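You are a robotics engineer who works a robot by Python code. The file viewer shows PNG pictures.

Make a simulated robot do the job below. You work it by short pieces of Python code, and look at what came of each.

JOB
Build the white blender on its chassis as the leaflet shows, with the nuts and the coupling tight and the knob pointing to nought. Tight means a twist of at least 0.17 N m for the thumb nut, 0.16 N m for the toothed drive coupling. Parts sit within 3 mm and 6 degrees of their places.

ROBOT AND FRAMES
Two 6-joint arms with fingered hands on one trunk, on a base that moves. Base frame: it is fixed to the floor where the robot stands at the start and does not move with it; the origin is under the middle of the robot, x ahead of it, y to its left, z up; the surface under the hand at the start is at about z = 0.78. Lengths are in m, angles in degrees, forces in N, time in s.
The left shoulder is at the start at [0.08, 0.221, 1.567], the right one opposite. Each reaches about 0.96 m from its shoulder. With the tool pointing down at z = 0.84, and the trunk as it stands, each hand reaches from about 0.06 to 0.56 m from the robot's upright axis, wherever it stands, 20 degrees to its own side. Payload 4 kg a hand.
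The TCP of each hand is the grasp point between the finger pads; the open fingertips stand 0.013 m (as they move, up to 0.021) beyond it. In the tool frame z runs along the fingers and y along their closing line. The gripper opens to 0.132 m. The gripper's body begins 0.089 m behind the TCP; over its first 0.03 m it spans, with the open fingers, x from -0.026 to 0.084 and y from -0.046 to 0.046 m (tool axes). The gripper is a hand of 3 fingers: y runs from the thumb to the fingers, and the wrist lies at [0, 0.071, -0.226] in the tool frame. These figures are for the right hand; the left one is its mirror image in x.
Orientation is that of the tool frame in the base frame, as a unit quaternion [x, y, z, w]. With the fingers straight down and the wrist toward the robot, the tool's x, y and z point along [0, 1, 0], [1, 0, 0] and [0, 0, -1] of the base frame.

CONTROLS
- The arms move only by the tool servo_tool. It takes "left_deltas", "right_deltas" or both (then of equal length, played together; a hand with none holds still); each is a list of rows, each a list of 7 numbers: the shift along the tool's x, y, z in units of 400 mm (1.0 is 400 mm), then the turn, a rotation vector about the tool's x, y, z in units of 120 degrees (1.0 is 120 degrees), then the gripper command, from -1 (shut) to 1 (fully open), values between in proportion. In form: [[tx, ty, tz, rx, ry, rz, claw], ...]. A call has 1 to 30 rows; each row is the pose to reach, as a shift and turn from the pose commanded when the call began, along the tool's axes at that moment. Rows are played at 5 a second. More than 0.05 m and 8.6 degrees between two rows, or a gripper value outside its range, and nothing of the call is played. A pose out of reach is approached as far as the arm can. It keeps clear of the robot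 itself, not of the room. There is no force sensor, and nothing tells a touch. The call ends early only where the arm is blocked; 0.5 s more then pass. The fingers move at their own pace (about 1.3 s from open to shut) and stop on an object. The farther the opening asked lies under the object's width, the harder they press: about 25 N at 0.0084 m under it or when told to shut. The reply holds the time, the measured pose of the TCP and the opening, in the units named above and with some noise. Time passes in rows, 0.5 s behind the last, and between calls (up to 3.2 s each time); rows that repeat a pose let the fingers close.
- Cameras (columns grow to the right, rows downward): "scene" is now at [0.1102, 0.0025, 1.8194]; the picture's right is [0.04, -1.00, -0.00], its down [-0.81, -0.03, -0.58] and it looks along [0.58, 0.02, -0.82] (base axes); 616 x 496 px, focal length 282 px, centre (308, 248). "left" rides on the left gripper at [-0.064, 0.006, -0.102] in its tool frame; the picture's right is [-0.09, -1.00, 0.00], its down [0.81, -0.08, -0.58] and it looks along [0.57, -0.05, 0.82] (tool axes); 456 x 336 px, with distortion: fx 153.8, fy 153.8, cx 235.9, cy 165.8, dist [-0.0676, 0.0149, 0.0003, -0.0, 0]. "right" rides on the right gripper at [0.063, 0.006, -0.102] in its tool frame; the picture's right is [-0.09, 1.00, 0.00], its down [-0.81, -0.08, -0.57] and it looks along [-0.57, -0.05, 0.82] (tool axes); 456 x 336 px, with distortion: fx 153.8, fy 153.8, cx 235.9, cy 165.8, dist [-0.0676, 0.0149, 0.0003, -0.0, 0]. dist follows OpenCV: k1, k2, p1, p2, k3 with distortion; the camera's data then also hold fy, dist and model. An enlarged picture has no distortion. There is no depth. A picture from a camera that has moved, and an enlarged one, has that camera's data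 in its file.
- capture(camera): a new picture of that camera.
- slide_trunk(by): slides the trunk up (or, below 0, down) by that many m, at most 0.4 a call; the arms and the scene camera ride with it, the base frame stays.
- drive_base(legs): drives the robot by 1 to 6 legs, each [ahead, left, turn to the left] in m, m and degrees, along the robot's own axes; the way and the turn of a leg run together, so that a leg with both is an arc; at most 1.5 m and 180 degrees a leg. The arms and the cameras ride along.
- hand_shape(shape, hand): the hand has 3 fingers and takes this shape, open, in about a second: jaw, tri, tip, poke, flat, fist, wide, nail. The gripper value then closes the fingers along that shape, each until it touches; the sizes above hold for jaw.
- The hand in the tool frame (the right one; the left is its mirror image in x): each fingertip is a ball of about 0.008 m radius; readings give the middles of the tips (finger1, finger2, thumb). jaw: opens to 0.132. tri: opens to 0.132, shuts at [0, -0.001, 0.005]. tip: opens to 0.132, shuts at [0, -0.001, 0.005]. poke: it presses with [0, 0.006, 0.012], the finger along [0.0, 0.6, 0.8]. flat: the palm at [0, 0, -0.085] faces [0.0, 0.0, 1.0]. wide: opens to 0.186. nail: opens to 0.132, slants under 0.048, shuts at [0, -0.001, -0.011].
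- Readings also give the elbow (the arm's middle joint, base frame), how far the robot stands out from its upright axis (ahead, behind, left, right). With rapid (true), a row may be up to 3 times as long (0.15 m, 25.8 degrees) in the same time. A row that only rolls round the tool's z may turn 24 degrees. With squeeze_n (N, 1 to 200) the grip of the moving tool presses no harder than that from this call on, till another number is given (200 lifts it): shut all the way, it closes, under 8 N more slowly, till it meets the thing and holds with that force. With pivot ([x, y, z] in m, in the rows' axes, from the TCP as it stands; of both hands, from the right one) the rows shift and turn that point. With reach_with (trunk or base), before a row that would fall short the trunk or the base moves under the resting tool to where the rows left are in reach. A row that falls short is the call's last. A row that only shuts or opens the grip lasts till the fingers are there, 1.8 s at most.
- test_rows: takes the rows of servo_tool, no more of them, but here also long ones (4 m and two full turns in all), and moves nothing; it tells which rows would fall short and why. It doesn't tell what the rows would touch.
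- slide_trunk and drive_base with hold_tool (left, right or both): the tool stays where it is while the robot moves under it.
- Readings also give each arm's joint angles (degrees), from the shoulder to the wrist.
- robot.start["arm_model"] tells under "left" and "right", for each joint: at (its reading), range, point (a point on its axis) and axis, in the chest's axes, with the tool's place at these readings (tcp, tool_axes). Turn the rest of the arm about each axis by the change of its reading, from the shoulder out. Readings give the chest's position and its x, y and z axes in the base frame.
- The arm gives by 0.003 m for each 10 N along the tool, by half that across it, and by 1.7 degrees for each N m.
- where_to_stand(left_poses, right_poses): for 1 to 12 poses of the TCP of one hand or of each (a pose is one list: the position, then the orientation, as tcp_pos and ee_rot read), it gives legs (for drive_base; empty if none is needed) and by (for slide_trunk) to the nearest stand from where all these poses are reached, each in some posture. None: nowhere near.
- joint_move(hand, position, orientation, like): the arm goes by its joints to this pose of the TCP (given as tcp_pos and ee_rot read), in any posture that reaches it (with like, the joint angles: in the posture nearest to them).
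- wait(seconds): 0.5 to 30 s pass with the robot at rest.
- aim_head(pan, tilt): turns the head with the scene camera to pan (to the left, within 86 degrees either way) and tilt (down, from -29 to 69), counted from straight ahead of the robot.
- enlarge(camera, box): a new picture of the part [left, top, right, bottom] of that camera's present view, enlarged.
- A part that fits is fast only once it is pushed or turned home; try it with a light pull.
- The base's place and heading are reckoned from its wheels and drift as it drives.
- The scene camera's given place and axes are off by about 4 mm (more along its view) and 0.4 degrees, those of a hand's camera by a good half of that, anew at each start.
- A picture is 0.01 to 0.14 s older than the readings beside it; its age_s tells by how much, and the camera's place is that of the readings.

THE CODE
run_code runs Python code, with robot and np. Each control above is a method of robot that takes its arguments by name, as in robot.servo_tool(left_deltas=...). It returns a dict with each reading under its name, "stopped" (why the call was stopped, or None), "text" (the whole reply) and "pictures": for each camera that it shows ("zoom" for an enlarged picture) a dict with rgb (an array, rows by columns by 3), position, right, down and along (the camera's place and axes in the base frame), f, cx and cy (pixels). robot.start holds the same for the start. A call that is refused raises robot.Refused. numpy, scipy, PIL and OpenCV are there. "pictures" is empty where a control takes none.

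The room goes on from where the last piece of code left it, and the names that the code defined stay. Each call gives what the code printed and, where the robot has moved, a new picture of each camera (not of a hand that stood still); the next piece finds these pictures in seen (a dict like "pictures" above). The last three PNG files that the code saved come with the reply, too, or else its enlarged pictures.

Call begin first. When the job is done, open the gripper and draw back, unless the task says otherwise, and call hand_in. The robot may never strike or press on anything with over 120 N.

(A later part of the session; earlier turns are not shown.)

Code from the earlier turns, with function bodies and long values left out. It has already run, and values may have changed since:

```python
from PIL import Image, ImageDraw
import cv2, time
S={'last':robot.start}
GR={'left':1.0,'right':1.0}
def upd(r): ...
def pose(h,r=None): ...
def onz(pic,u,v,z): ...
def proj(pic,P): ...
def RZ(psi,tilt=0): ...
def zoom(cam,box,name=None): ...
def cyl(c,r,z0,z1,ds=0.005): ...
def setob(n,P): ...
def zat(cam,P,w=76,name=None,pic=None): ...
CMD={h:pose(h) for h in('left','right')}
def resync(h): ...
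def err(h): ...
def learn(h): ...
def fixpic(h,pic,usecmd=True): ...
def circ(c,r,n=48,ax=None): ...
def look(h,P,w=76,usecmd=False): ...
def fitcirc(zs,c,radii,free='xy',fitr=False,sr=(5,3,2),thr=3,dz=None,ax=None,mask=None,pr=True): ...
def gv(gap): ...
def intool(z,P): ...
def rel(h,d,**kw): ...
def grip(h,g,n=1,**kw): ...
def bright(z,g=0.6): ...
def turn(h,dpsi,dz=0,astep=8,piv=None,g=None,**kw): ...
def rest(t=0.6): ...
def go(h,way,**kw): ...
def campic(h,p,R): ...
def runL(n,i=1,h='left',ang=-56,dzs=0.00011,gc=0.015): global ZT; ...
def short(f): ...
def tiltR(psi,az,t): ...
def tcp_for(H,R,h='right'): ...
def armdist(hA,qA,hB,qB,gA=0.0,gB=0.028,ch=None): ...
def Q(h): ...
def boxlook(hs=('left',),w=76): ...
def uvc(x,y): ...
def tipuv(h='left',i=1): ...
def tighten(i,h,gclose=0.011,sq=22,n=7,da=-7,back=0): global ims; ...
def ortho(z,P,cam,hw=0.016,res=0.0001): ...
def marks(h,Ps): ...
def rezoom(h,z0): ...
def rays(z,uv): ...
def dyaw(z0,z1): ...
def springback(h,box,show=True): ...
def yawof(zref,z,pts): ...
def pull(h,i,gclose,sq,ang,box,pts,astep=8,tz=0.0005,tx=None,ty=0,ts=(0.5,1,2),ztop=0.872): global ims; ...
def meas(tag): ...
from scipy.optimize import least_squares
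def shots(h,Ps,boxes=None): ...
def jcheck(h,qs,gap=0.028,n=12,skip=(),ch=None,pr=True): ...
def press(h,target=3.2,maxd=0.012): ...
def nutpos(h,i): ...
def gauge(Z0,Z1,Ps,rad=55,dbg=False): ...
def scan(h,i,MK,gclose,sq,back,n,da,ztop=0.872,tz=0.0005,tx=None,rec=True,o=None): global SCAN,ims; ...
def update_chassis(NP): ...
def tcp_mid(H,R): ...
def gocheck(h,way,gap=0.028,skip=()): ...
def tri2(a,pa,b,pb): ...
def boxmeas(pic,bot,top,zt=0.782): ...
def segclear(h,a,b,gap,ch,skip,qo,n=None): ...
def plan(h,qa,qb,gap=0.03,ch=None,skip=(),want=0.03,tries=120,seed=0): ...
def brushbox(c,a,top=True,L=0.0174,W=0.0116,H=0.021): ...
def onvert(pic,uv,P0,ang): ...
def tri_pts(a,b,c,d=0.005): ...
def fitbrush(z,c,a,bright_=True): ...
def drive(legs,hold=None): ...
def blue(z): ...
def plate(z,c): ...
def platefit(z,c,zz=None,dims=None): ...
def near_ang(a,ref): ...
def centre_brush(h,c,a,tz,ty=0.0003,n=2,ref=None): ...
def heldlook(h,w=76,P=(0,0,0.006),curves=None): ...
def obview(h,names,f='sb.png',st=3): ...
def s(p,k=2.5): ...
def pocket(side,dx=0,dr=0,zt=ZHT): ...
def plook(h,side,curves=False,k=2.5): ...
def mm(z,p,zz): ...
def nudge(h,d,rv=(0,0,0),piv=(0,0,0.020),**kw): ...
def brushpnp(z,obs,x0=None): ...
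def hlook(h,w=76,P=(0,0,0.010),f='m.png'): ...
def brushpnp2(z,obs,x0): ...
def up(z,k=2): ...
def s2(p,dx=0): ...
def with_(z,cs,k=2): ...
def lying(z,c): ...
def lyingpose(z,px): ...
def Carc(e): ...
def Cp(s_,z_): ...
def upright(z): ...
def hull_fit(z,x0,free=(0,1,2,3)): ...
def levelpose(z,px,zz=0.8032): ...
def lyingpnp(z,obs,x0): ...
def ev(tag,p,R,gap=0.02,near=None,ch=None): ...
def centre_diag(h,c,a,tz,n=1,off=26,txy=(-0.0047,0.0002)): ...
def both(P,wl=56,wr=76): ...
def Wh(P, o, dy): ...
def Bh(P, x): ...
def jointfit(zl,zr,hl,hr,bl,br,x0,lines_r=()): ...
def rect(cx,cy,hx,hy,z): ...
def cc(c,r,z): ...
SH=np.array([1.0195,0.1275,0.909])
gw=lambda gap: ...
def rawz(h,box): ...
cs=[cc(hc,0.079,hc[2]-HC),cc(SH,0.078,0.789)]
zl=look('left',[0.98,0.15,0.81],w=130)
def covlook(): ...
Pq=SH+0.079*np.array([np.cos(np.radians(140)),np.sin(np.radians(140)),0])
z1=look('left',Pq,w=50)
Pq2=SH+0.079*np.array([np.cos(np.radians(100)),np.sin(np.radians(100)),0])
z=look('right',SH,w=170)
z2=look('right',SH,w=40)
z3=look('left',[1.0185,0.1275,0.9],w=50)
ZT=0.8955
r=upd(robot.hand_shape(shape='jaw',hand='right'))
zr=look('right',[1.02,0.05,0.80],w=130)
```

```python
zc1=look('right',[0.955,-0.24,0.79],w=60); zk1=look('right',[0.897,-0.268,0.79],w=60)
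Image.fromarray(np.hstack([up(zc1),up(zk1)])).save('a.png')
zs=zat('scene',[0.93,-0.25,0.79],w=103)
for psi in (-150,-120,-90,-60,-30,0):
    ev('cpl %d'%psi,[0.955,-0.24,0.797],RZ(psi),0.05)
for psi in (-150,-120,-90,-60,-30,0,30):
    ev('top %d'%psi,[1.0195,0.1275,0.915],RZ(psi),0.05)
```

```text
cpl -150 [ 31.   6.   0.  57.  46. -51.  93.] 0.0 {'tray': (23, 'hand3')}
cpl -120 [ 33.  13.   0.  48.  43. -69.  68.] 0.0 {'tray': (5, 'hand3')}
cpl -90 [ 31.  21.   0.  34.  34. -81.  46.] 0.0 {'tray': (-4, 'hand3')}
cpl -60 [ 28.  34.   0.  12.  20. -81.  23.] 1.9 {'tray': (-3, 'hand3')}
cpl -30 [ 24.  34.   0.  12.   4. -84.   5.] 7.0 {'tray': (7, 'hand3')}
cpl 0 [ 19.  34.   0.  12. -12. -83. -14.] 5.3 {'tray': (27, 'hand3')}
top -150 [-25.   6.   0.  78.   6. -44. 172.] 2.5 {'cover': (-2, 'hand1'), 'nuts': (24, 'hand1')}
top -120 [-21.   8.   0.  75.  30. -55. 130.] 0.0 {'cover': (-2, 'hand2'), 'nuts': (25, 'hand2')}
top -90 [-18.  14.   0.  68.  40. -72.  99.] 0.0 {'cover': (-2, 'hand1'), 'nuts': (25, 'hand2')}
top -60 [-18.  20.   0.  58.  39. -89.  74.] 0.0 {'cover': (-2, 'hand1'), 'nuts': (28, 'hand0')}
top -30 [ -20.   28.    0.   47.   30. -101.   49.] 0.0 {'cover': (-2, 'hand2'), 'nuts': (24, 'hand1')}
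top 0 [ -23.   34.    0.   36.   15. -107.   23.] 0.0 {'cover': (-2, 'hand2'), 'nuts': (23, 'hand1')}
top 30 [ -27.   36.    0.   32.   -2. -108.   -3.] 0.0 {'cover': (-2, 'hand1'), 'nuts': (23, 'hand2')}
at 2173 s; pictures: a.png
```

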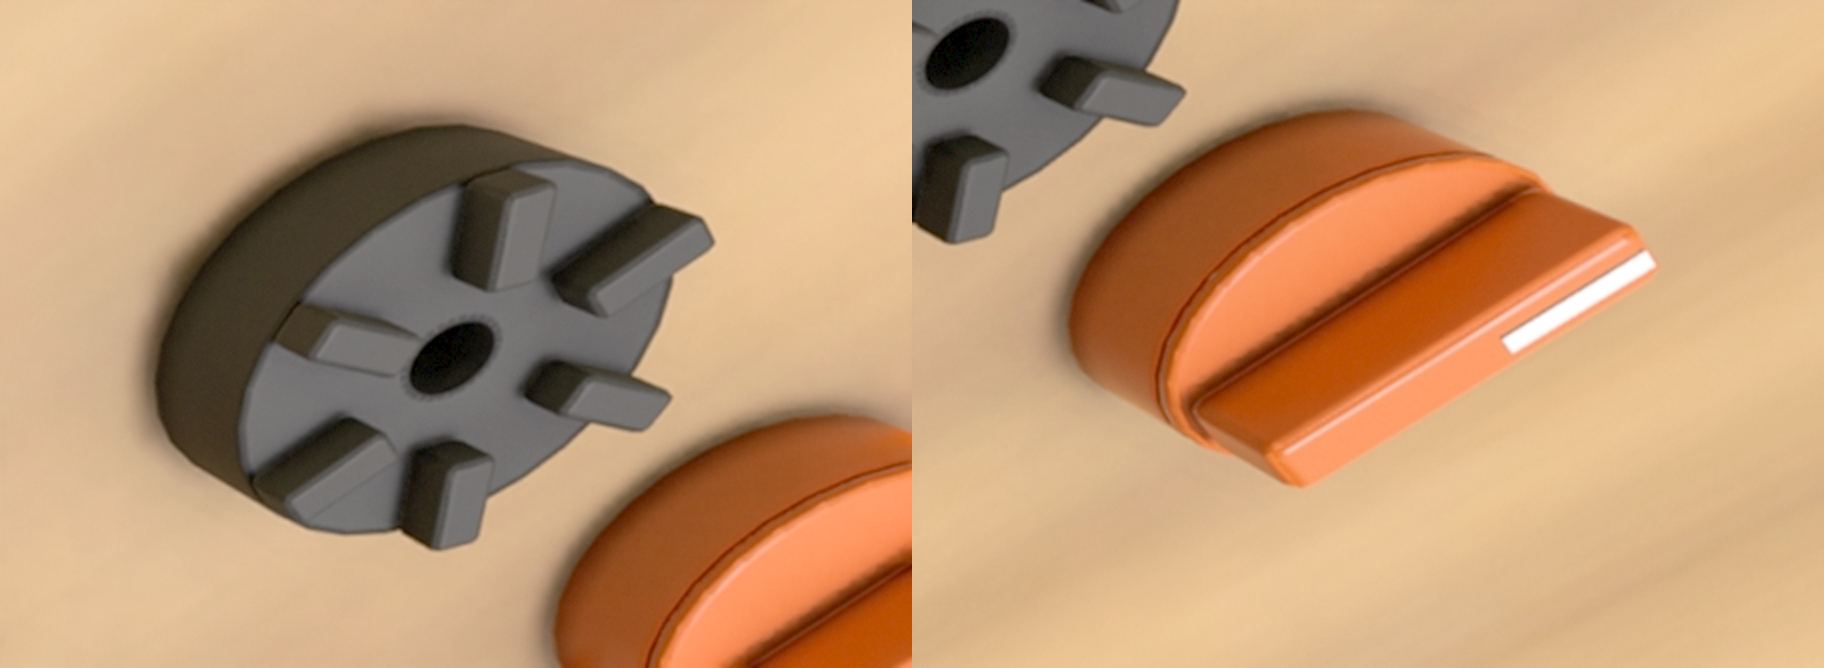

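```python
go('right',[(np.array([1.0,-0.2,0.87]),RZ(-130)),(np.array([0.955,-0.24,0.85]),RZ(-130))],g=gv(0.06))
zc2=look('right',[0.955,-0.24,0.79],w=60); zk2=look('right',[0.897,-0.268,0.79],w=60); zw=look('right',[0.94,-0.24,0.79],w=200)
Image.fromarray(np.hstack([up(zc2),up(zk2)])).save('a.png'); Image.fromarray(up(zw,2)).save('b.png')
```

```text
check ((0.037, 'tray', 'hand0'), 0.0, 4, array([ 33.,   4.,   0.,  69.,  42., -73.,  85.]))
err [ 0.8 -0.8  0. ] [ 0.14 -0.29  0.01] gap 0.0594
at 2176 s; pictures: scene, right, a.png, b.png
```

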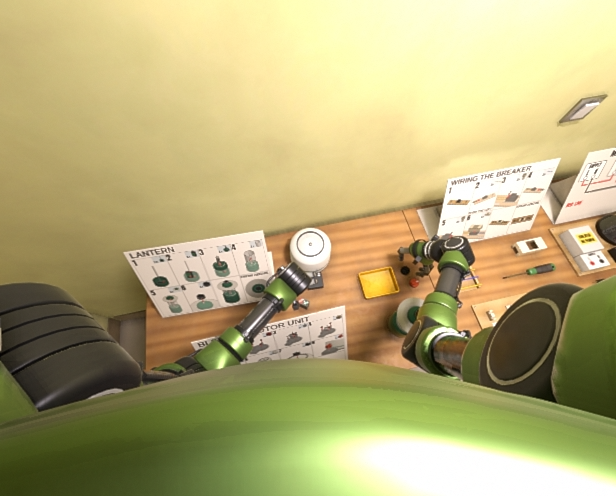

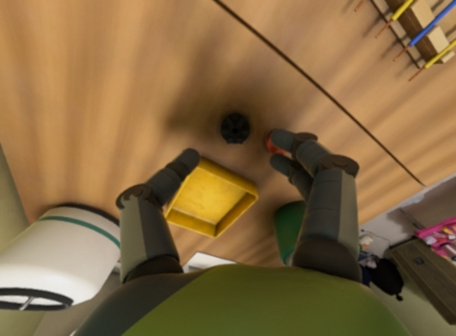

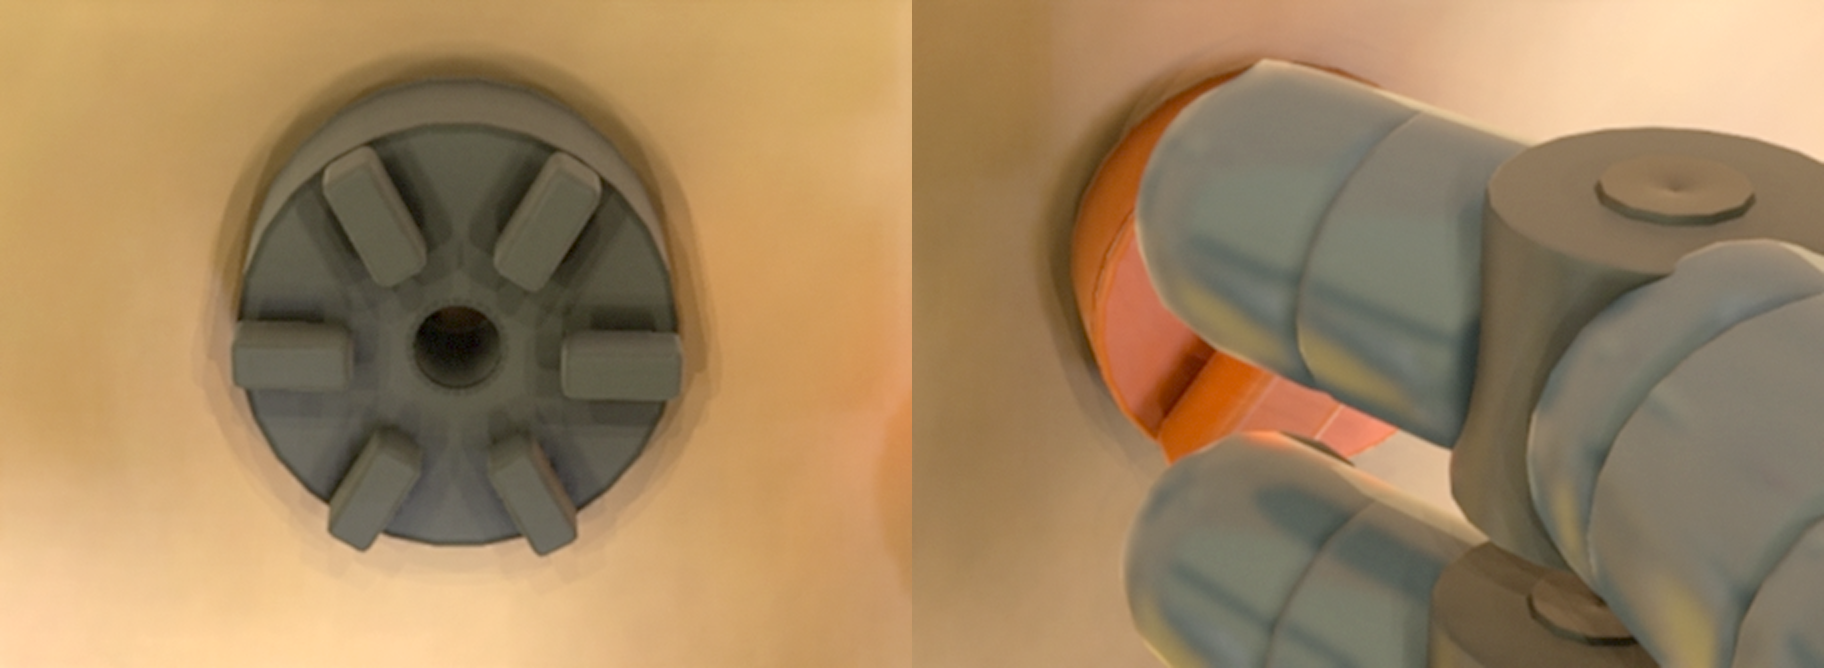

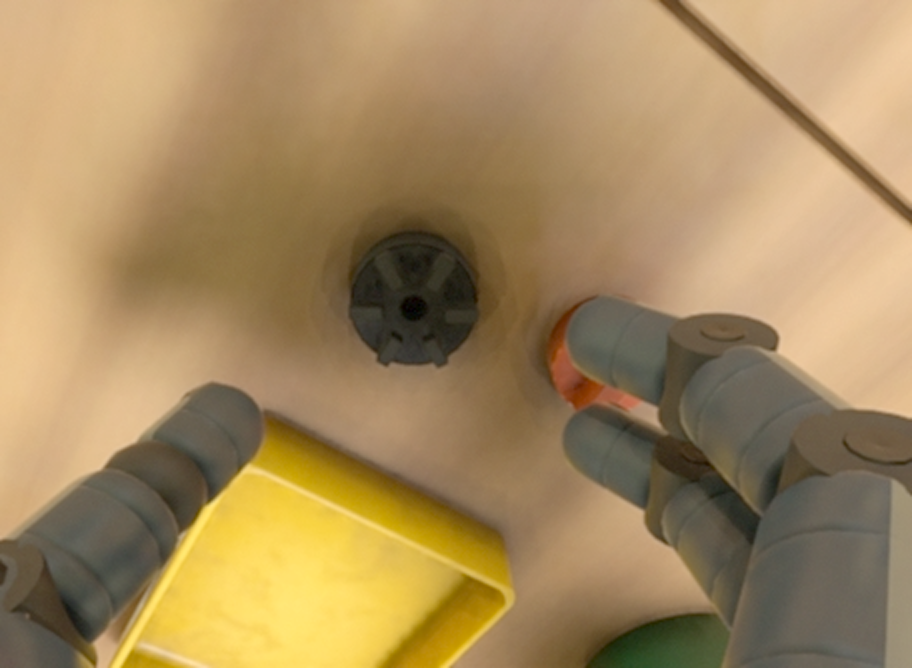

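```python
Ph,e=tri2(zc1,s2((453,358)),zc2,s2((457,346))); print('hole top',Ph,e)
for a,b in [((532,180),(592,180)),((710,232),(681,367)),((660,410),(560,545)),((462,540),(345,540)),((290,510),(234,354)),((312,345),(345,160))]:
    print(tri2(zc1,s2(a),zc2,s2(b)))
z=Ph[2]
A,B=onz(zc2,*s2((243,335)),z),onz(zc2,*s2((674,335)),z); print('dia',np.linalg.norm(A-B),(A+B)/2)
A,B=onz(zc2,*s2((414,346)),z),onz(zc2,*s2((500,346)),z); print('hole',np.linalg.norm(A-B))
for zb in (0.779,0.780,0.782):
    print(zb,np.linalg.norm(onz(zc2,*s2((460,78)),zb)[:2]-Ph[:2]),np.linalg.norm(onz(zc1,*s2((270,212)),zb)[:2]-Ph[:2]))
print('tray',onz(zw,*s2((245,460)),0.807),onz(zw,*s2((512,595)),0.807))
print('knob',[onz(zk1,*s2(p_,912),0.81) for p_ in [(1295,465),(1645,250)]])
```

```text
hole top [ 0.9546 -0.2394  0.7915] 0.9
(array([ 0.9551, -0.2543,  0.7783]), np.float64(4.0))
(array([ 0.9492, -0.2549,  0.7952]), np.float64(13.4))
(array([ 0.9483, -0.2418,  0.8085]), np.float64(9.4))
(array([ 0.9539, -0.2276,  0.8098]), np.float64(3.8))
(array([ 0.9619, -0.2243,  0.7992]), np.float64(15.9))
(array([ 0.9633, -0.2369,  0.7832]), np.float64(14.9))
dia 0.03286074361271601 [ 0.9555 -0.2404  0.7915]
hole 0.006575801608338609
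0.779 0.017083390402255712 0.014592524196035477
0.78 0.017365769507898865 0.015435417704675486
0.782 0.017930529455411633 0.01713220359302815
tray [ 0.9618 -0.1796  0.807 ] [ 0.8686 -0.1968  0.807 ]
knob [array([ 0.9097, -0.2471,  0.81  ]), array([ 0.9174, -0.2726,  0.81  ])]
at 2176 s; pictures: none, as the robot has not moved
```

```python
PC=np.array([0.955,-0.240,0.7915]); Rc=RZ(-125)
go('right',[(PC+[0,0,0.02]-Rc.apply([0.0005,0.0017,0]),Rc)],g=gv(0.043),step=0.015,skip=('tray',))
z=look('right',PC,w=76); c,r_=fitcirc([bright(z)],PC,[0.0033],sr=(14,8,4,2)); t=intool(z,c); print(t*1000)
Image.fromarray(with_(z,[cc(c,0.0033,c[2]),cc(c,0.0165,c[2]),cc(c,0.0165,0.781)])).save('a.png')
z=look('right',[0.92,-0.255,0.79],w=150); Image.fromarray(up(z)).save('b.png')
```

```text
check ((0.081, 'lantern', 'fore'), 0.0, 5, array([ 32.,   9.,   0.,  57.,  43., -70.,  76.]))
err [-0.4 -0.9 -1.1] [ 0.25  0.04 -0.17] gap 0.0434
c [ 0.9546 -0.2394  0.7915] r [3.3] medres 0.27 n 71
[ 0.6011  1.5771 19.2959]
at 2177 s; pictures: scene, right, a.png, b.png
```

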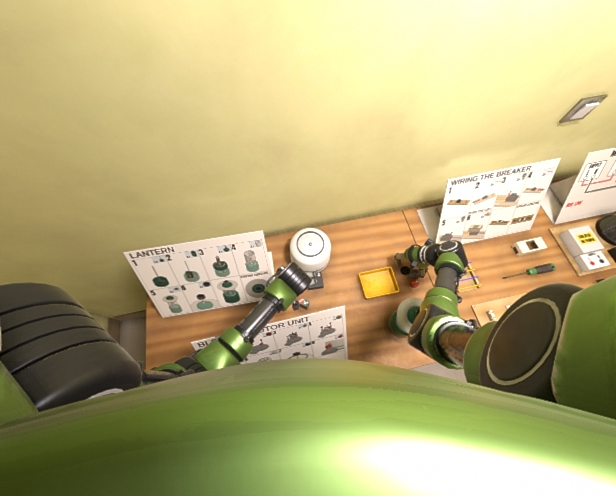

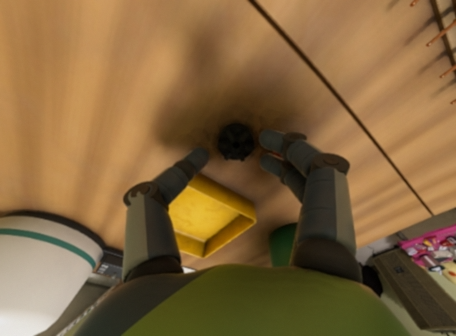

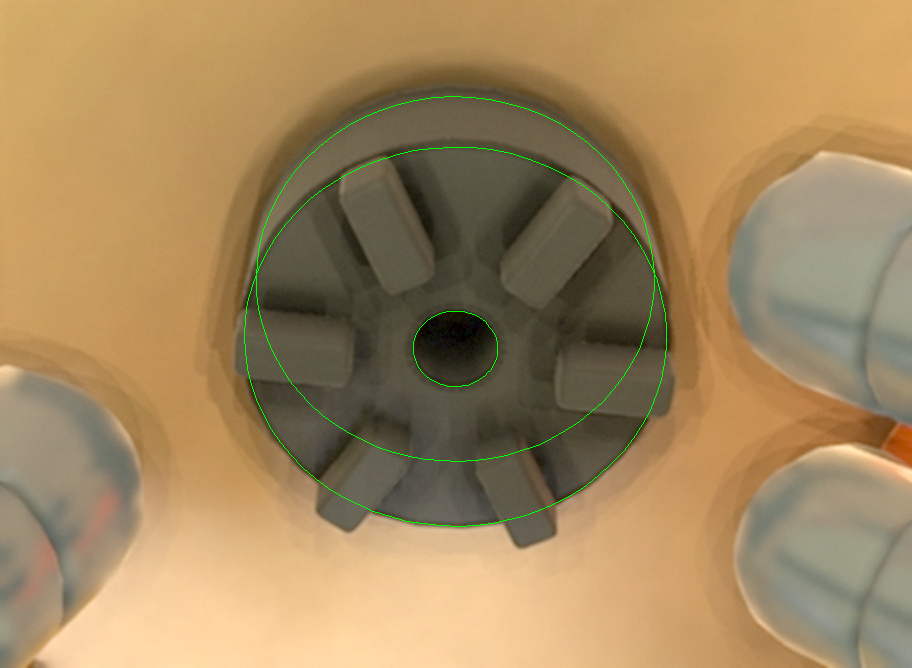

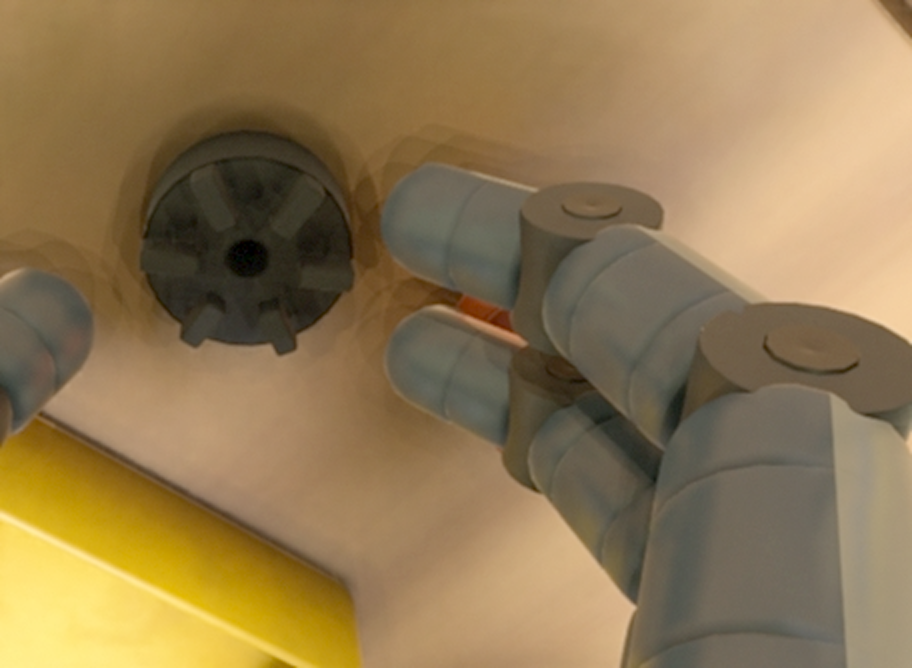

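```python
pts=np.array([onz(zk2,*s2(p_,912),0.781) for p_ in [(1072,250),(1100,165),(1170,95),(1230,68)]]+[onz(zk1,*s2(p_,912),0.781) for p_ in [(1070,325),(1130,215),(1230,140),(1340,110)]])
o=least_squares(lambda x:np.linalg.norm(pts[:,:2]-x[:2],axis=1)-x[2],[0.9,-0.27,0.016]); print(o.x,o.fun*1000); KN=o.x[:2]
p,R=pose('right'); T=p+R.apply(np.array(S['last']['right_fingertips'])); print(np.linalg.norm(T[:,:2]-KN,axis=1)-0.017-0.008)
assert (np.linalg.norm(T[:,:2]-KN,axis=1)-0.025).min()>0.005
rel('right',[0,0,-0.0135],step=0.004,free=False)
rel('right',[0,0,-0.002],step=0.002,free=False)
z=look('right',PC,w=76); c,r_=fitcirc([bright(z)],PC,[0.0033],sr=(14,8,4,2)); t=intool(z,c); print(t*1000, pose('right')[0])
Image.fromarray(with_(z,[cc(c,0.0033,c[2]),cc(c,0.017,c[2]),cc(c,0.017,0.781)])).save('a.png')
```

```text
[ 0.904  -0.266   0.0167] [-0.5319  0.0161  0.3878  0.4537  0.1664  0.1806  0.1245 -0.7971]
[0.0188 0.002  0.0611]
Traceback (most recent call last):
  File "code311", line 4, in <module>
    assert (np.linalg.norm(T[:,:2]-KN,axis=1)-0.025).min()>0.005
           ^^^^^^^^^^^^^^^^^^^^^^^^^^^^^^^^^^^^^^^^^^^^^^^^^^^^^
AssertionError
at 2177 s; pictures: none, as the robot has not moved
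```

```python
PIVC=np.array([0.0003,0.0016,0])
turn('right',25,piv=PIVC); rest(0.5); learn('right')
p,R=pose('right'); T=p+R.apply(np.array(S['last']['right_fingertips'])); print(T,np.linalg.norm(T[:,:2]-KN,axis=1)-0.017-0.008,Q('right'))
assert (np.linalg.norm(T[:,:2]-KN,axis=1)-0.025).min()>0.005
rel('right',[0,0,-0.009],step=0.004)
z=look('right',PC,w=76); c,r_=fitcirc([bright(z)],PC,[0.0033],sr=(14,8,4,2)); t=intool(z,c); print(t*1000, pose('right')[0])
rel('right',CMD['right'][1].apply(t-PIVC-[0,0,0.0038]),step=0.002,free=False)
z=look('right',PC,w=76); c,r_=fitcirc([bright(z)],c,[0.0033],sr=(14,8,4,2)); t=intool(z,c); print(t*1000, pose('right')[0])
Image.fromarray(with_(z,[cc(c,0.0033,c[2]),cc(c,0.017,c[2]),cc(c,0.017,0.781)])).save('a.png')
```

```text
[[ 0.9598 -0.2699  0.805 ]
 [ 0.9363 -0.2646  0.8046]
 [ 0.9587 -0.2087  0.8057]] [0.0309 0.0074 0.0542] [ 31.9  14.2   0.   48.8  37.1 -82.2  56.5]
err [-0.3  1.9  0.8] [-0.03  0.07 -0.05] gap 0.0434
c [ 0.9538 -0.239   0.7915] r [3.3] medres 0.46 n 72
[-0.1189  2.2152 11.5919] [ 0.9543 -0.2366  0.8028]
err [-0.3  1.2  0.5] [-0.03 -0.06 -0.04] gap 0.0434
c [ 0.9541 -0.2395  0.7915] r [3.3] medres 0.27 n 72
[0.5768 2.0514 2.5041] [ 0.9537 -0.2374  0.7949]
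at 2182 s; pictures: scene, right, a.png
```

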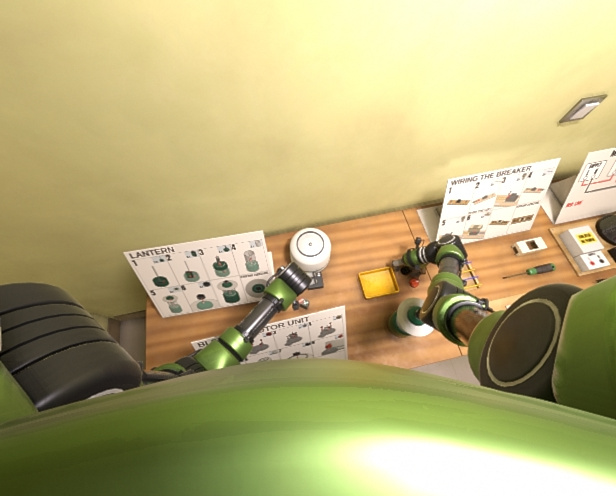

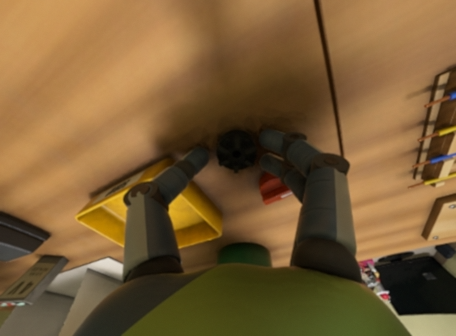

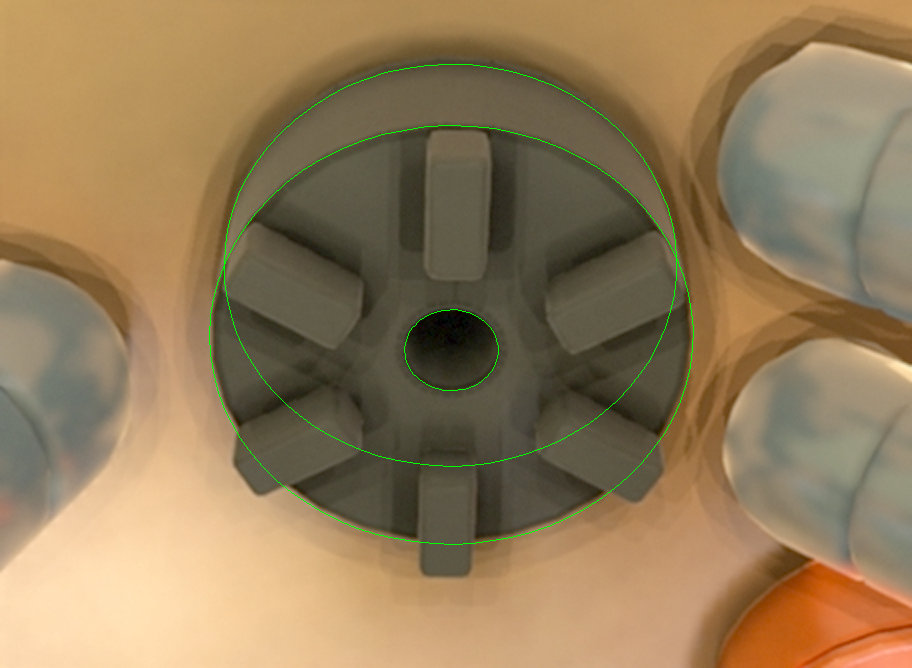

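```python
BXK=[198,122,274,178]
grip('right',gv(0.035),2,squeeze_n=8); grip('right',gv(0.027),4,squeeze_n=8); rest(0.5)
k0=rawz('right',BXK); ztk=pose('right')[0][2]-0.7915; print(ztk,err('right'))
rel('right',[0,0,0.012],step=0.004,free=False); k1=rawz('right',BXK); rest(3); k2=rawz('right',BXK); print(S['last']['right_fingertips'])
def kfit(z,zt=0.003):
    c,_=fitcirc([bright(z)],[0.0005,0.0018,zt],[0.0033],sr=(20,10,4,2),pr=False); return c
L=[]
for k in (k0,k1,k2):
    c=kfit(k,ztk); print(c*1000); L.append(with_(k,[cc(c,0.0033,c[2]),cc(c,0.017,c[2]),cc(c,0.017,c[2]+0.011)],1))
Image.fromarray(np.hstack(L)).save('a.png')
```

```text
gap 0.0335 [[0.0111, 0.0253, 0.0045], [-0.0114, 0.0239, 0.0049], [-0.0003, -0.0251, 0.0037]] 
gap 0.0297 [[0.0125, 0.0214, 0.0043], [-0.0121, 0.021, 0.0039], [-0.0003, -0.0219, 0.0031]] 
0.0032999999999999696 (array([-0.4,  0.8,  0.4]), array([-0.02,  0.05, -0.04]))
err [-0.6 -0.2 -0.7] [-0.02  0.05 -0.04] gap 0.0297
[[0.0125, 0.0214, 0.0043], [-0.0121, 0.021, 0.0039], [-0.0003, -0.0219, 0.0031]]
[-1.2897  1.9239  3.3   ]
[-1.3492  1.9037  3.3   ]
[-1.3522  1.9276  3.3   ]
at 2190 s; pictures: scene, right, a.png
```

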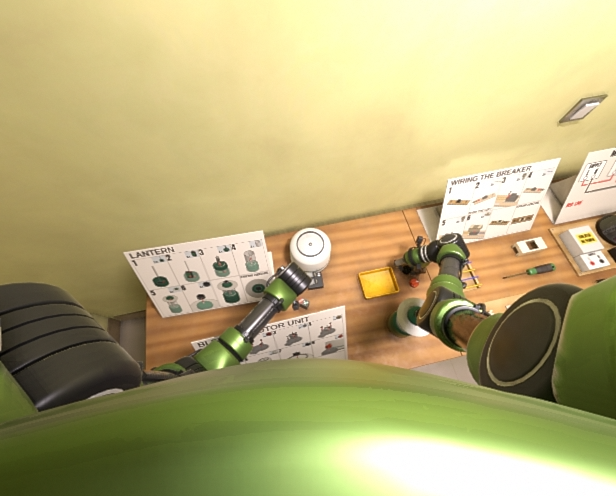

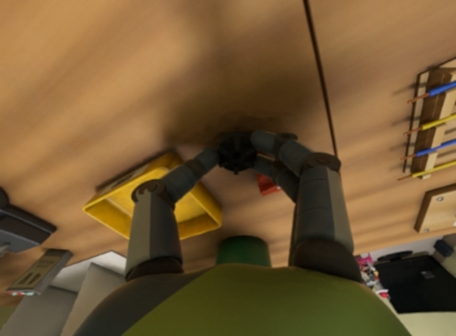

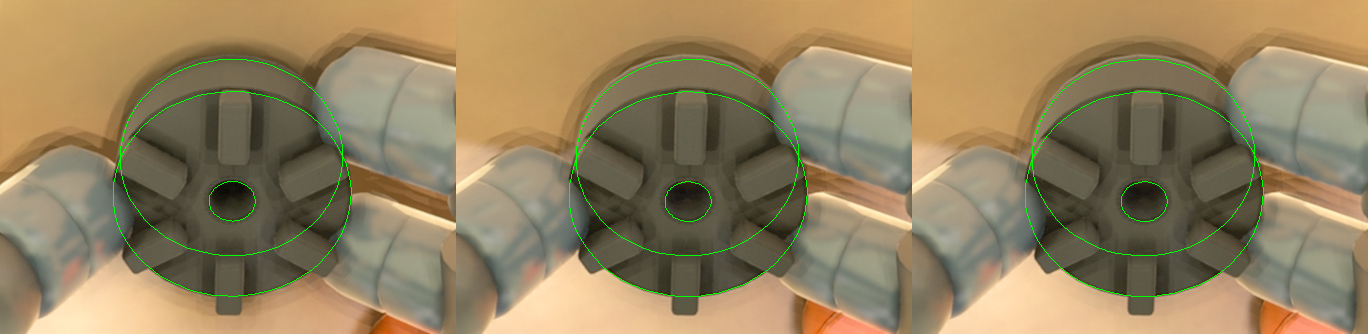

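```python
p,R=CMD['right']; R0_=RZ(15); KT=np.array([0.0,0.0019,0.001])
way=[(np.array([p[0],p[1],0.88]),RZ(-100)),(np.array([1.0,-0.05,0.945]),RZ(-95)),(np.array([1.0195,0.1275,0.945]),RZ(-80)),(np.r_[SH[:2]-R0_.apply(KT)[:2],0.935],R0_)]
gocheck('right',way,0.03)
go('right',way,step=0.025,astep=7,skip=('tray',))
k3=rawz('right',BXK); print(kfit(k3,ztk)*1000,S['last']['right_fingertips'])
zl=look('left',[1.0195,0.1275,0.92],w=60); zr=fixpic('right',zoom('right',BXK),False)
p,R=zr['tool']; c=p+R.apply(KT)
cs=[cc(c,0.017,c[2]),cc(c,0.017,c[2]-0.013),cc(SH,0.002,0.909),cc(SH,0.004,0.8975)]
Image.fromarray(np.hstack([with_(zl,cs),with_(zr,cs)])).save('a.png')
```

```text
room (0.0, 'wall', 'hand19') other arm (np.float64(0.06), 'hand6', 'hand7') [ -25.   32.    0.   42.    7. -114.   10.]
check ((0.003, 'wall', 'hand19'), 2.4, 9, array([ -25.,   32.,    0.,   43.,    7., -115.,   11.]))
Traceback (most recent call last):
  File "code314", line 4, in <module>
    go('right',way,step=0.025,astep=7,skip=('tray',))
    ~~^^^^^^^^^^^^^^^^^^^^^^^^^^^^^^^^^^^^^^^^^^^^^^^
  File "code144", line 7, in go
    return _go(h,way,**kw)
  File "code33", line 45, in go
    if c[0][0]<minc or c[1]>1: raise Exception('path not clear')
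                               ^^^^^^^^^^^^^^^^^^^^^^^^^^^^^^^^^
Exception: path not clear
at 2190 s; pictures: scene
```

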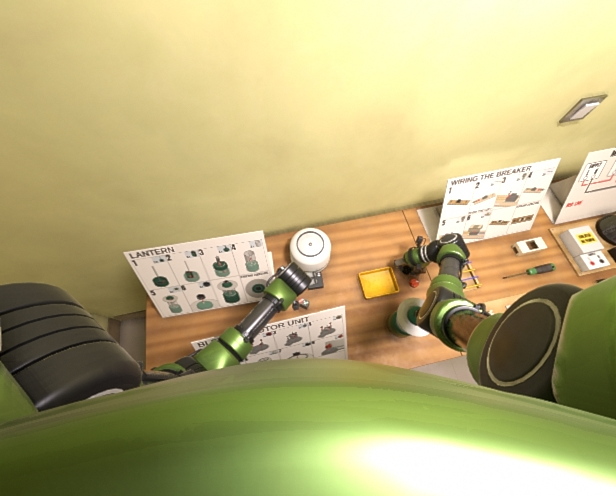

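```python
p,R=CMD['right']; R0_=RZ(-40)
way=[(np.array([p[0],p[1],0.88]),RZ(-100)),(np.array([1.0,-0.05,0.945]),RZ(-95)),(np.array([1.0195,0.1275,0.945]),RZ(-80)),(np.r_[SH[:2]-R0_.apply(KT)[:2],0.935],R0_)]
gocheck('right',way,0.03)
go('right',way,step=0.025,astep=7,skip=('tray',))
k3=rawz('right',BXK); print(kfit(k3,ztk)*1000,S['last']['right_fingertips'])
def klook(w=60):
    zl=look('left',[1.0195,0.1275,0.912],w=w); zr=fixpic('right',zoom('right',BXK),False)
    p,R=zr['tool']; c=p+R.apply(KT); print('c',c,err('right'))
    cs=[cc(c,0.017,c[2]),cc(c,0.017,c[2]-0.013),cc(SH,0.002,0.909),cc(SH,0.004,0.8975)]
    return np.hstack([with_(zl,cs),with_(zr,cs)])
Image.fromarray(klook()).save('a.png')
```

```text
room (0.017, 'cover', 'hand2') other arm (np.float64(0.077), 'hand6', 'hand10') [ -19.   24.    0.   57.   34. -101.   60.]
check ((0.018, 'shaft', 'hand1'), 0.0, 9, array([ -19.,   23.,    0.,   58.,   34., -102.,   61.]))
err [1.1 0.7 0.8] [ 0.1  -0.21 -0.2 ] gap 0.0297
[-1.1954  1.9826  3.3   ] [[0.0125, 0.0214, 0.0043], [-0.0121, 0.021, 0.0039], [-0.0003, -0.0219, 0.0031]]
c [1.019  0.1283 0.9346] (array([0.8, 0.5, 0.6]), array([ 0.08, -0.17, -0.16]))
at 2196 s; pictures: scene, right, a.png
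```

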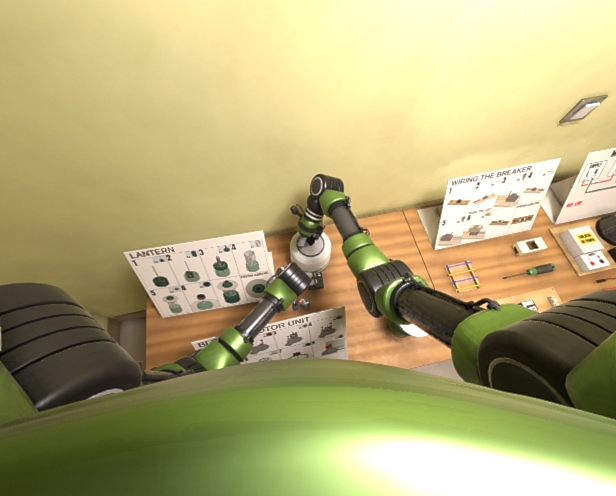

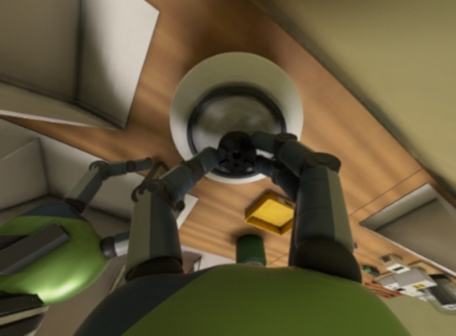

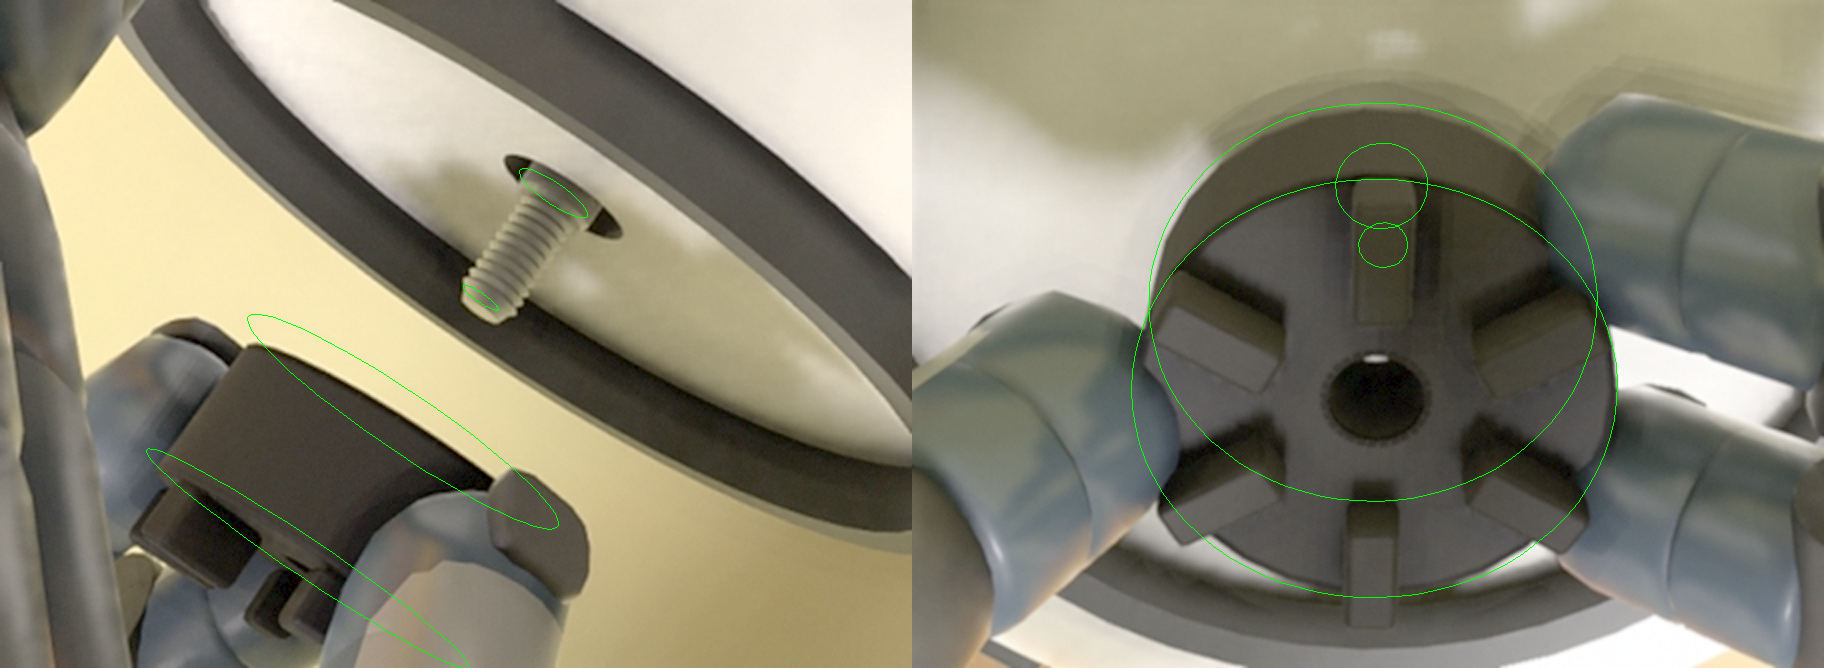

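```python
rel('right',[0.0003,-0.001,-0.0105],step=0.004)
zl=look('left',[1.0195,0.1275,0.912],w=50); zr=look('right',[1.0195,0.1275,0.9],w=150); zk=fixpic('right',zoom('right',BXK),False)
def upright(z,P,s=20,half=25,hh=(-12,28)):
    "rectified view on the vertical plane through P that faces the camera"
    d=np.array(P)-z['position']; d[2]=0; d/=np.linalg.norm(d); r=np.array([d[1],-d[0],0])
    a,b=np.meshgrid(np.arange(-half,half,1/s),np.arange(hh[1],hh[0],-1/s))
    X=np.array(P)+a.ravel()[:,None]*r/1000+b.ravel()[:,None]*np.array([0,0,0.001])
    uv=proj(z,X).astype('float32'); im=cv2.remap(bright(z)['rgb'].astype('uint8'),uv[:,0].reshape(a.shape),uv[:,1].reshape(a.shape),cv2.INTER_CUBIC)
    return im,r
im,rr=upright(zl,[1.0195,0.1275,0.9]); print(rr)
im=(255*(im/255.)**0.7).astype('uint8')
for x in (-17,0,17): cv2.line(im,(int((x+25)*20),0),(int((x+25)*20),799),(0,255,0),1)
Image.fromarray(im).save('a.png')
cr,r_=fitcirc([bright(zr)],[1.0195,0.1279,0.902],[0.0502],sr=(8,5,3),free='xyz'); print('ring in tool',intool(zr,cr)*1000)
Image.fromarray(with_(zr,[cc(cr,0.0502,cr[2])])).save('b.png')
```

```text
err [-0.4 -0.6  0. ] [ 0.08 -0.17 -0.16] gap 0.0277
[-0.1845 -0.9828  0.    ]
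c [1.0178 0.1257 0.9017] r [50.2] medres 0.15 n 63
ring in tool [-1.6451  1.6957 22.7668]
at 2198 s; pictures: scene, right, a.png, b.png
```

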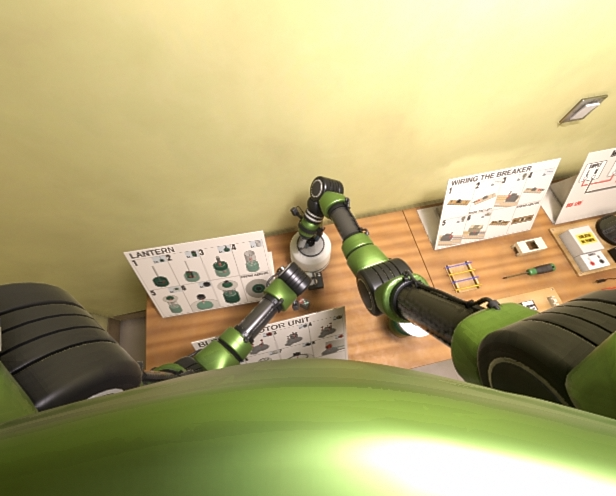

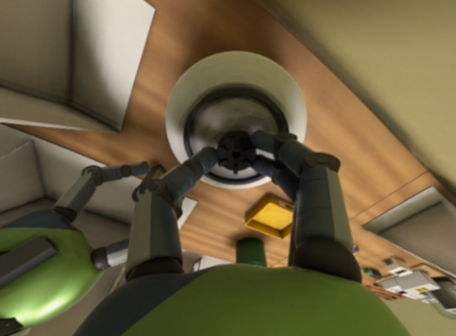

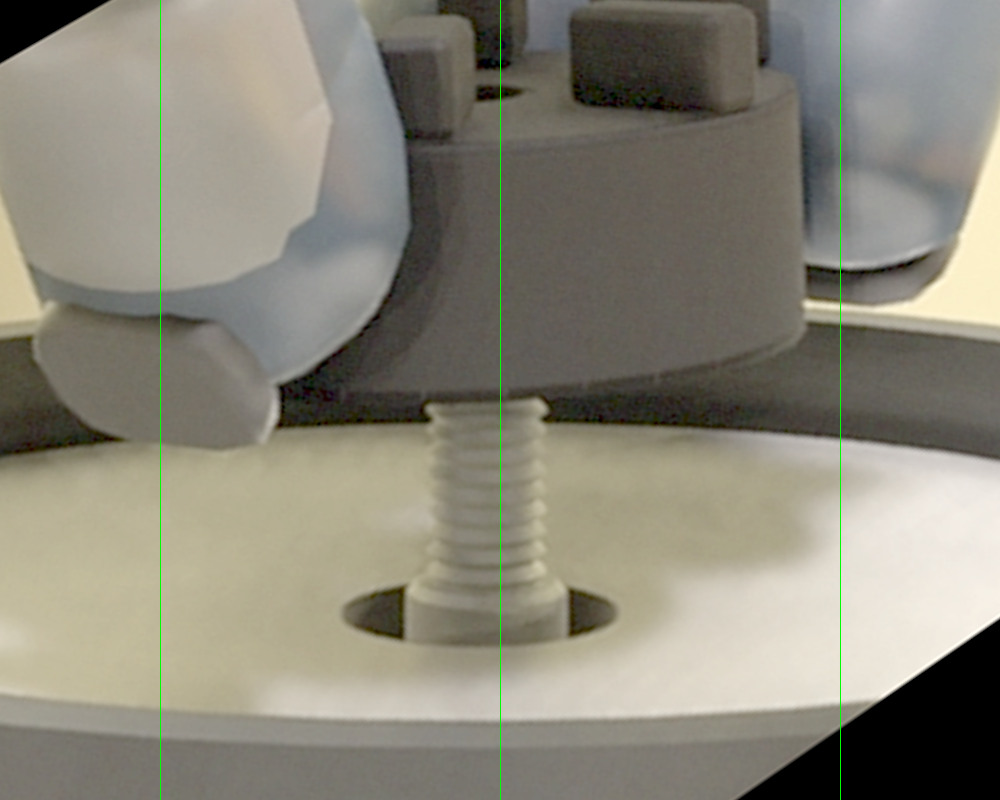

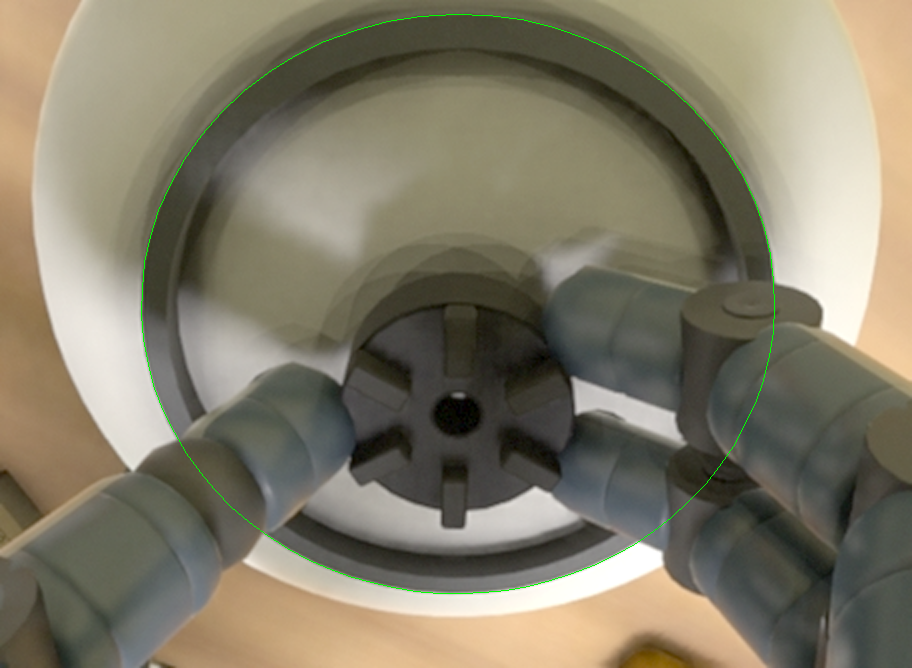

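```python
def side(w=50,s=14):
    zl=look('left',[1.0195,0.1275,0.908],w=w); im,rr=upright(zl,[1.0195,0.1275,0.9],s=s,half=24,hh=(-10,30)); im=(255*(im/255.)**0.7).astype('uint8')
    for zz_ in (0,10,20): cv2.line(im,(0,int((30-zz_)*s)),(25,int((30-zz_)*s)),(0,255,0),1)
    return im
def kin():
    k=rawz('right',BXK); c=kfit(k,0.001); return c,k
rel('right',CMD['right'][1].apply([-0.0012,0,0]),step=0.002,free=False); L=[side()]
for dz in (-0.003,-0.002,-0.0015):
    rel('right',[0,0,dz],step=0.001,free=False); L.append(side()); print(pose('right')[0],kin()[0]*1000,S['last']['right_fingertips'])
Image.fromarray(np.vstack([np.hstack(L[:2]),np.hstack(L[2:])])).save('a.png')
```

```text
err [-1.3  1.6 -0.3] [ 0.06 -0.13 -0.13] gap 0.0282
err [-0.5  1.2  0.8] [ 0.06 -0.13 -0.13] gap 0.0248
[1.0172 0.128  0.9225] [1.0773 1.5046 1.    ] [[0.0115, 0.0205, 0.0047], [-0.0125, 0.0223, 0.0054], [0.0005, -0.0219, 0.0049]]
err [-1.4  0.4 -0.4] [ 0.06 -0.13 -0.13] gap 0.0244
[1.0163 0.1272 0.9193] [1.6509 1.8177 1.    ] [[0.0115, 0.0205, 0.0047], [-0.0125, 0.0223, 0.0054], [-0.0003, -0.0205, 0.0042]]
err [-1.   0.4  0.1] [ 0.06 -0.13 -0.13] gap 0.0244
[1.0167 0.1272 0.9183] [1.5876 1.8478 1.    ] [[0.0115, 0.0205, 0.0047], [-0.0125, 0.0223, 0.0054], [-0.0003, -0.0205, 0.0042]]
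at 2204 s; pictures: scene, right, a.png
```

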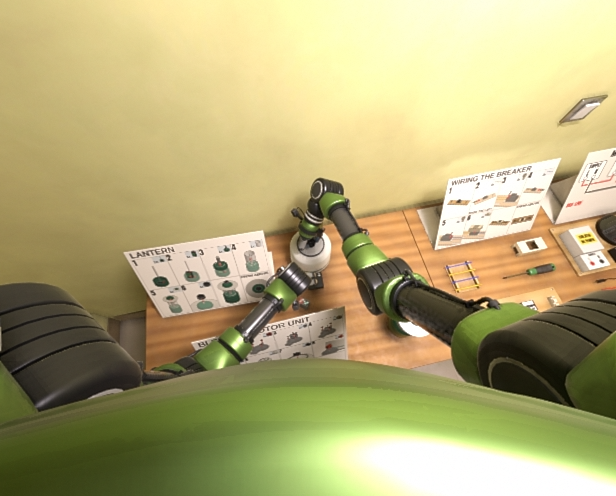

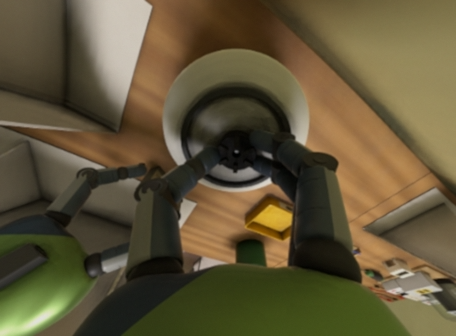

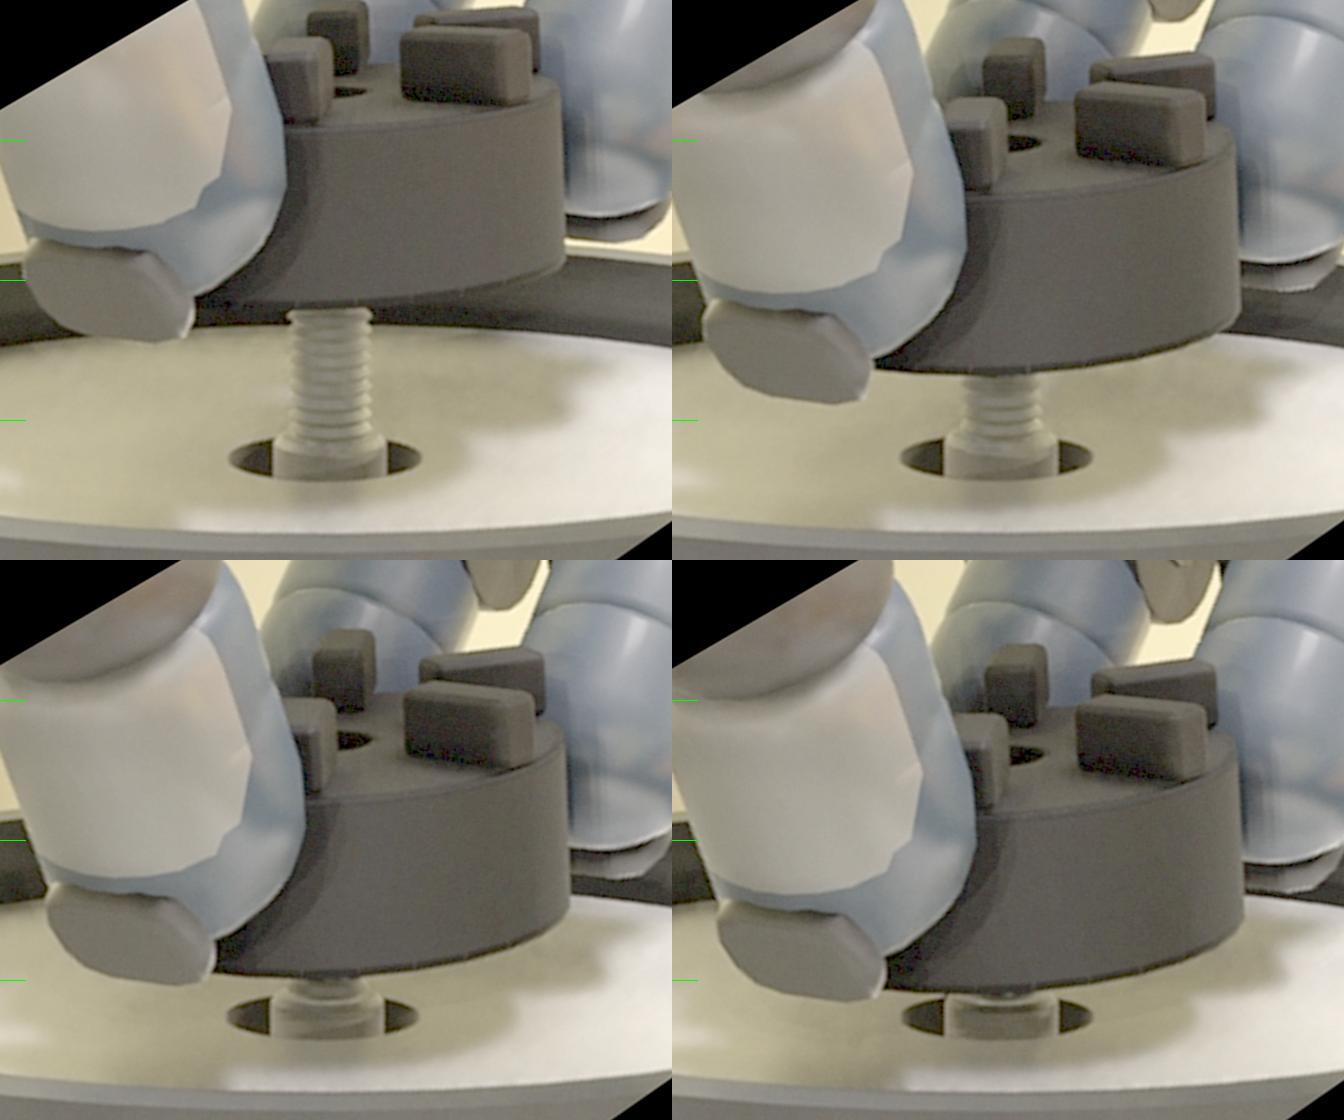

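```python
rel('right',CMD['right'][1].apply([0.0008,0,0])+[0,0,-0.001],step=0.001,free=False); L=[side()]; print(pose('right')[0],kin()[0]*1000,S['last']['right_fingertips'])
for dz in (-0.001,-0.001):
    rel('right',[0,0,dz],step=0.001,free=False); L.append(side()); c,k=kin(); print(pose('right')[0],c*1000,S['last']['right_fingertips'])
L.append(cv2.resize(up(k),(L[0].shape[1],L[0].shape[0])))
Image.fromarray(np.vstack([np.hstack(L[:2]),np.hstack(L[2:])])).save('a.png')
```

```text
err [-0.7 -0.   0.8] [ 0.17 -0.08 -0.13] gap 0.0244
[1.0175 0.1274 0.918 ] [1.4576 2.3254 1.    ] [[0.0117, 0.0226, 0.0064], [-0.0125, 0.0223, 0.0054], [-0.0003, -0.0205, 0.0042]]
err [-0.5  0.1  1.2] [ 0.06 -0.13 -0.13] gap 0.0244
[1.0177 0.1275 0.9174] [0.9418 2.2383 1.    ] [[0.0117, 0.0226, 0.0064], [-0.0125, 0.0223, 0.0054], [-0.0003, -0.0205, 0.0042]]
err [-1.7  0.1  0. ] [ 0.06 -0.13 -0.13] gap 0.0244
[1.0165 0.1275 0.9152] [0.3197 2.1192 1.    ] [[0.0119, 0.0215, 0.0045], [-0.0125, 0.0223, 0.0054], [-0.0003, -0.0205, 0.0042]]
at 2207 s; pictures: scene, a.png
```

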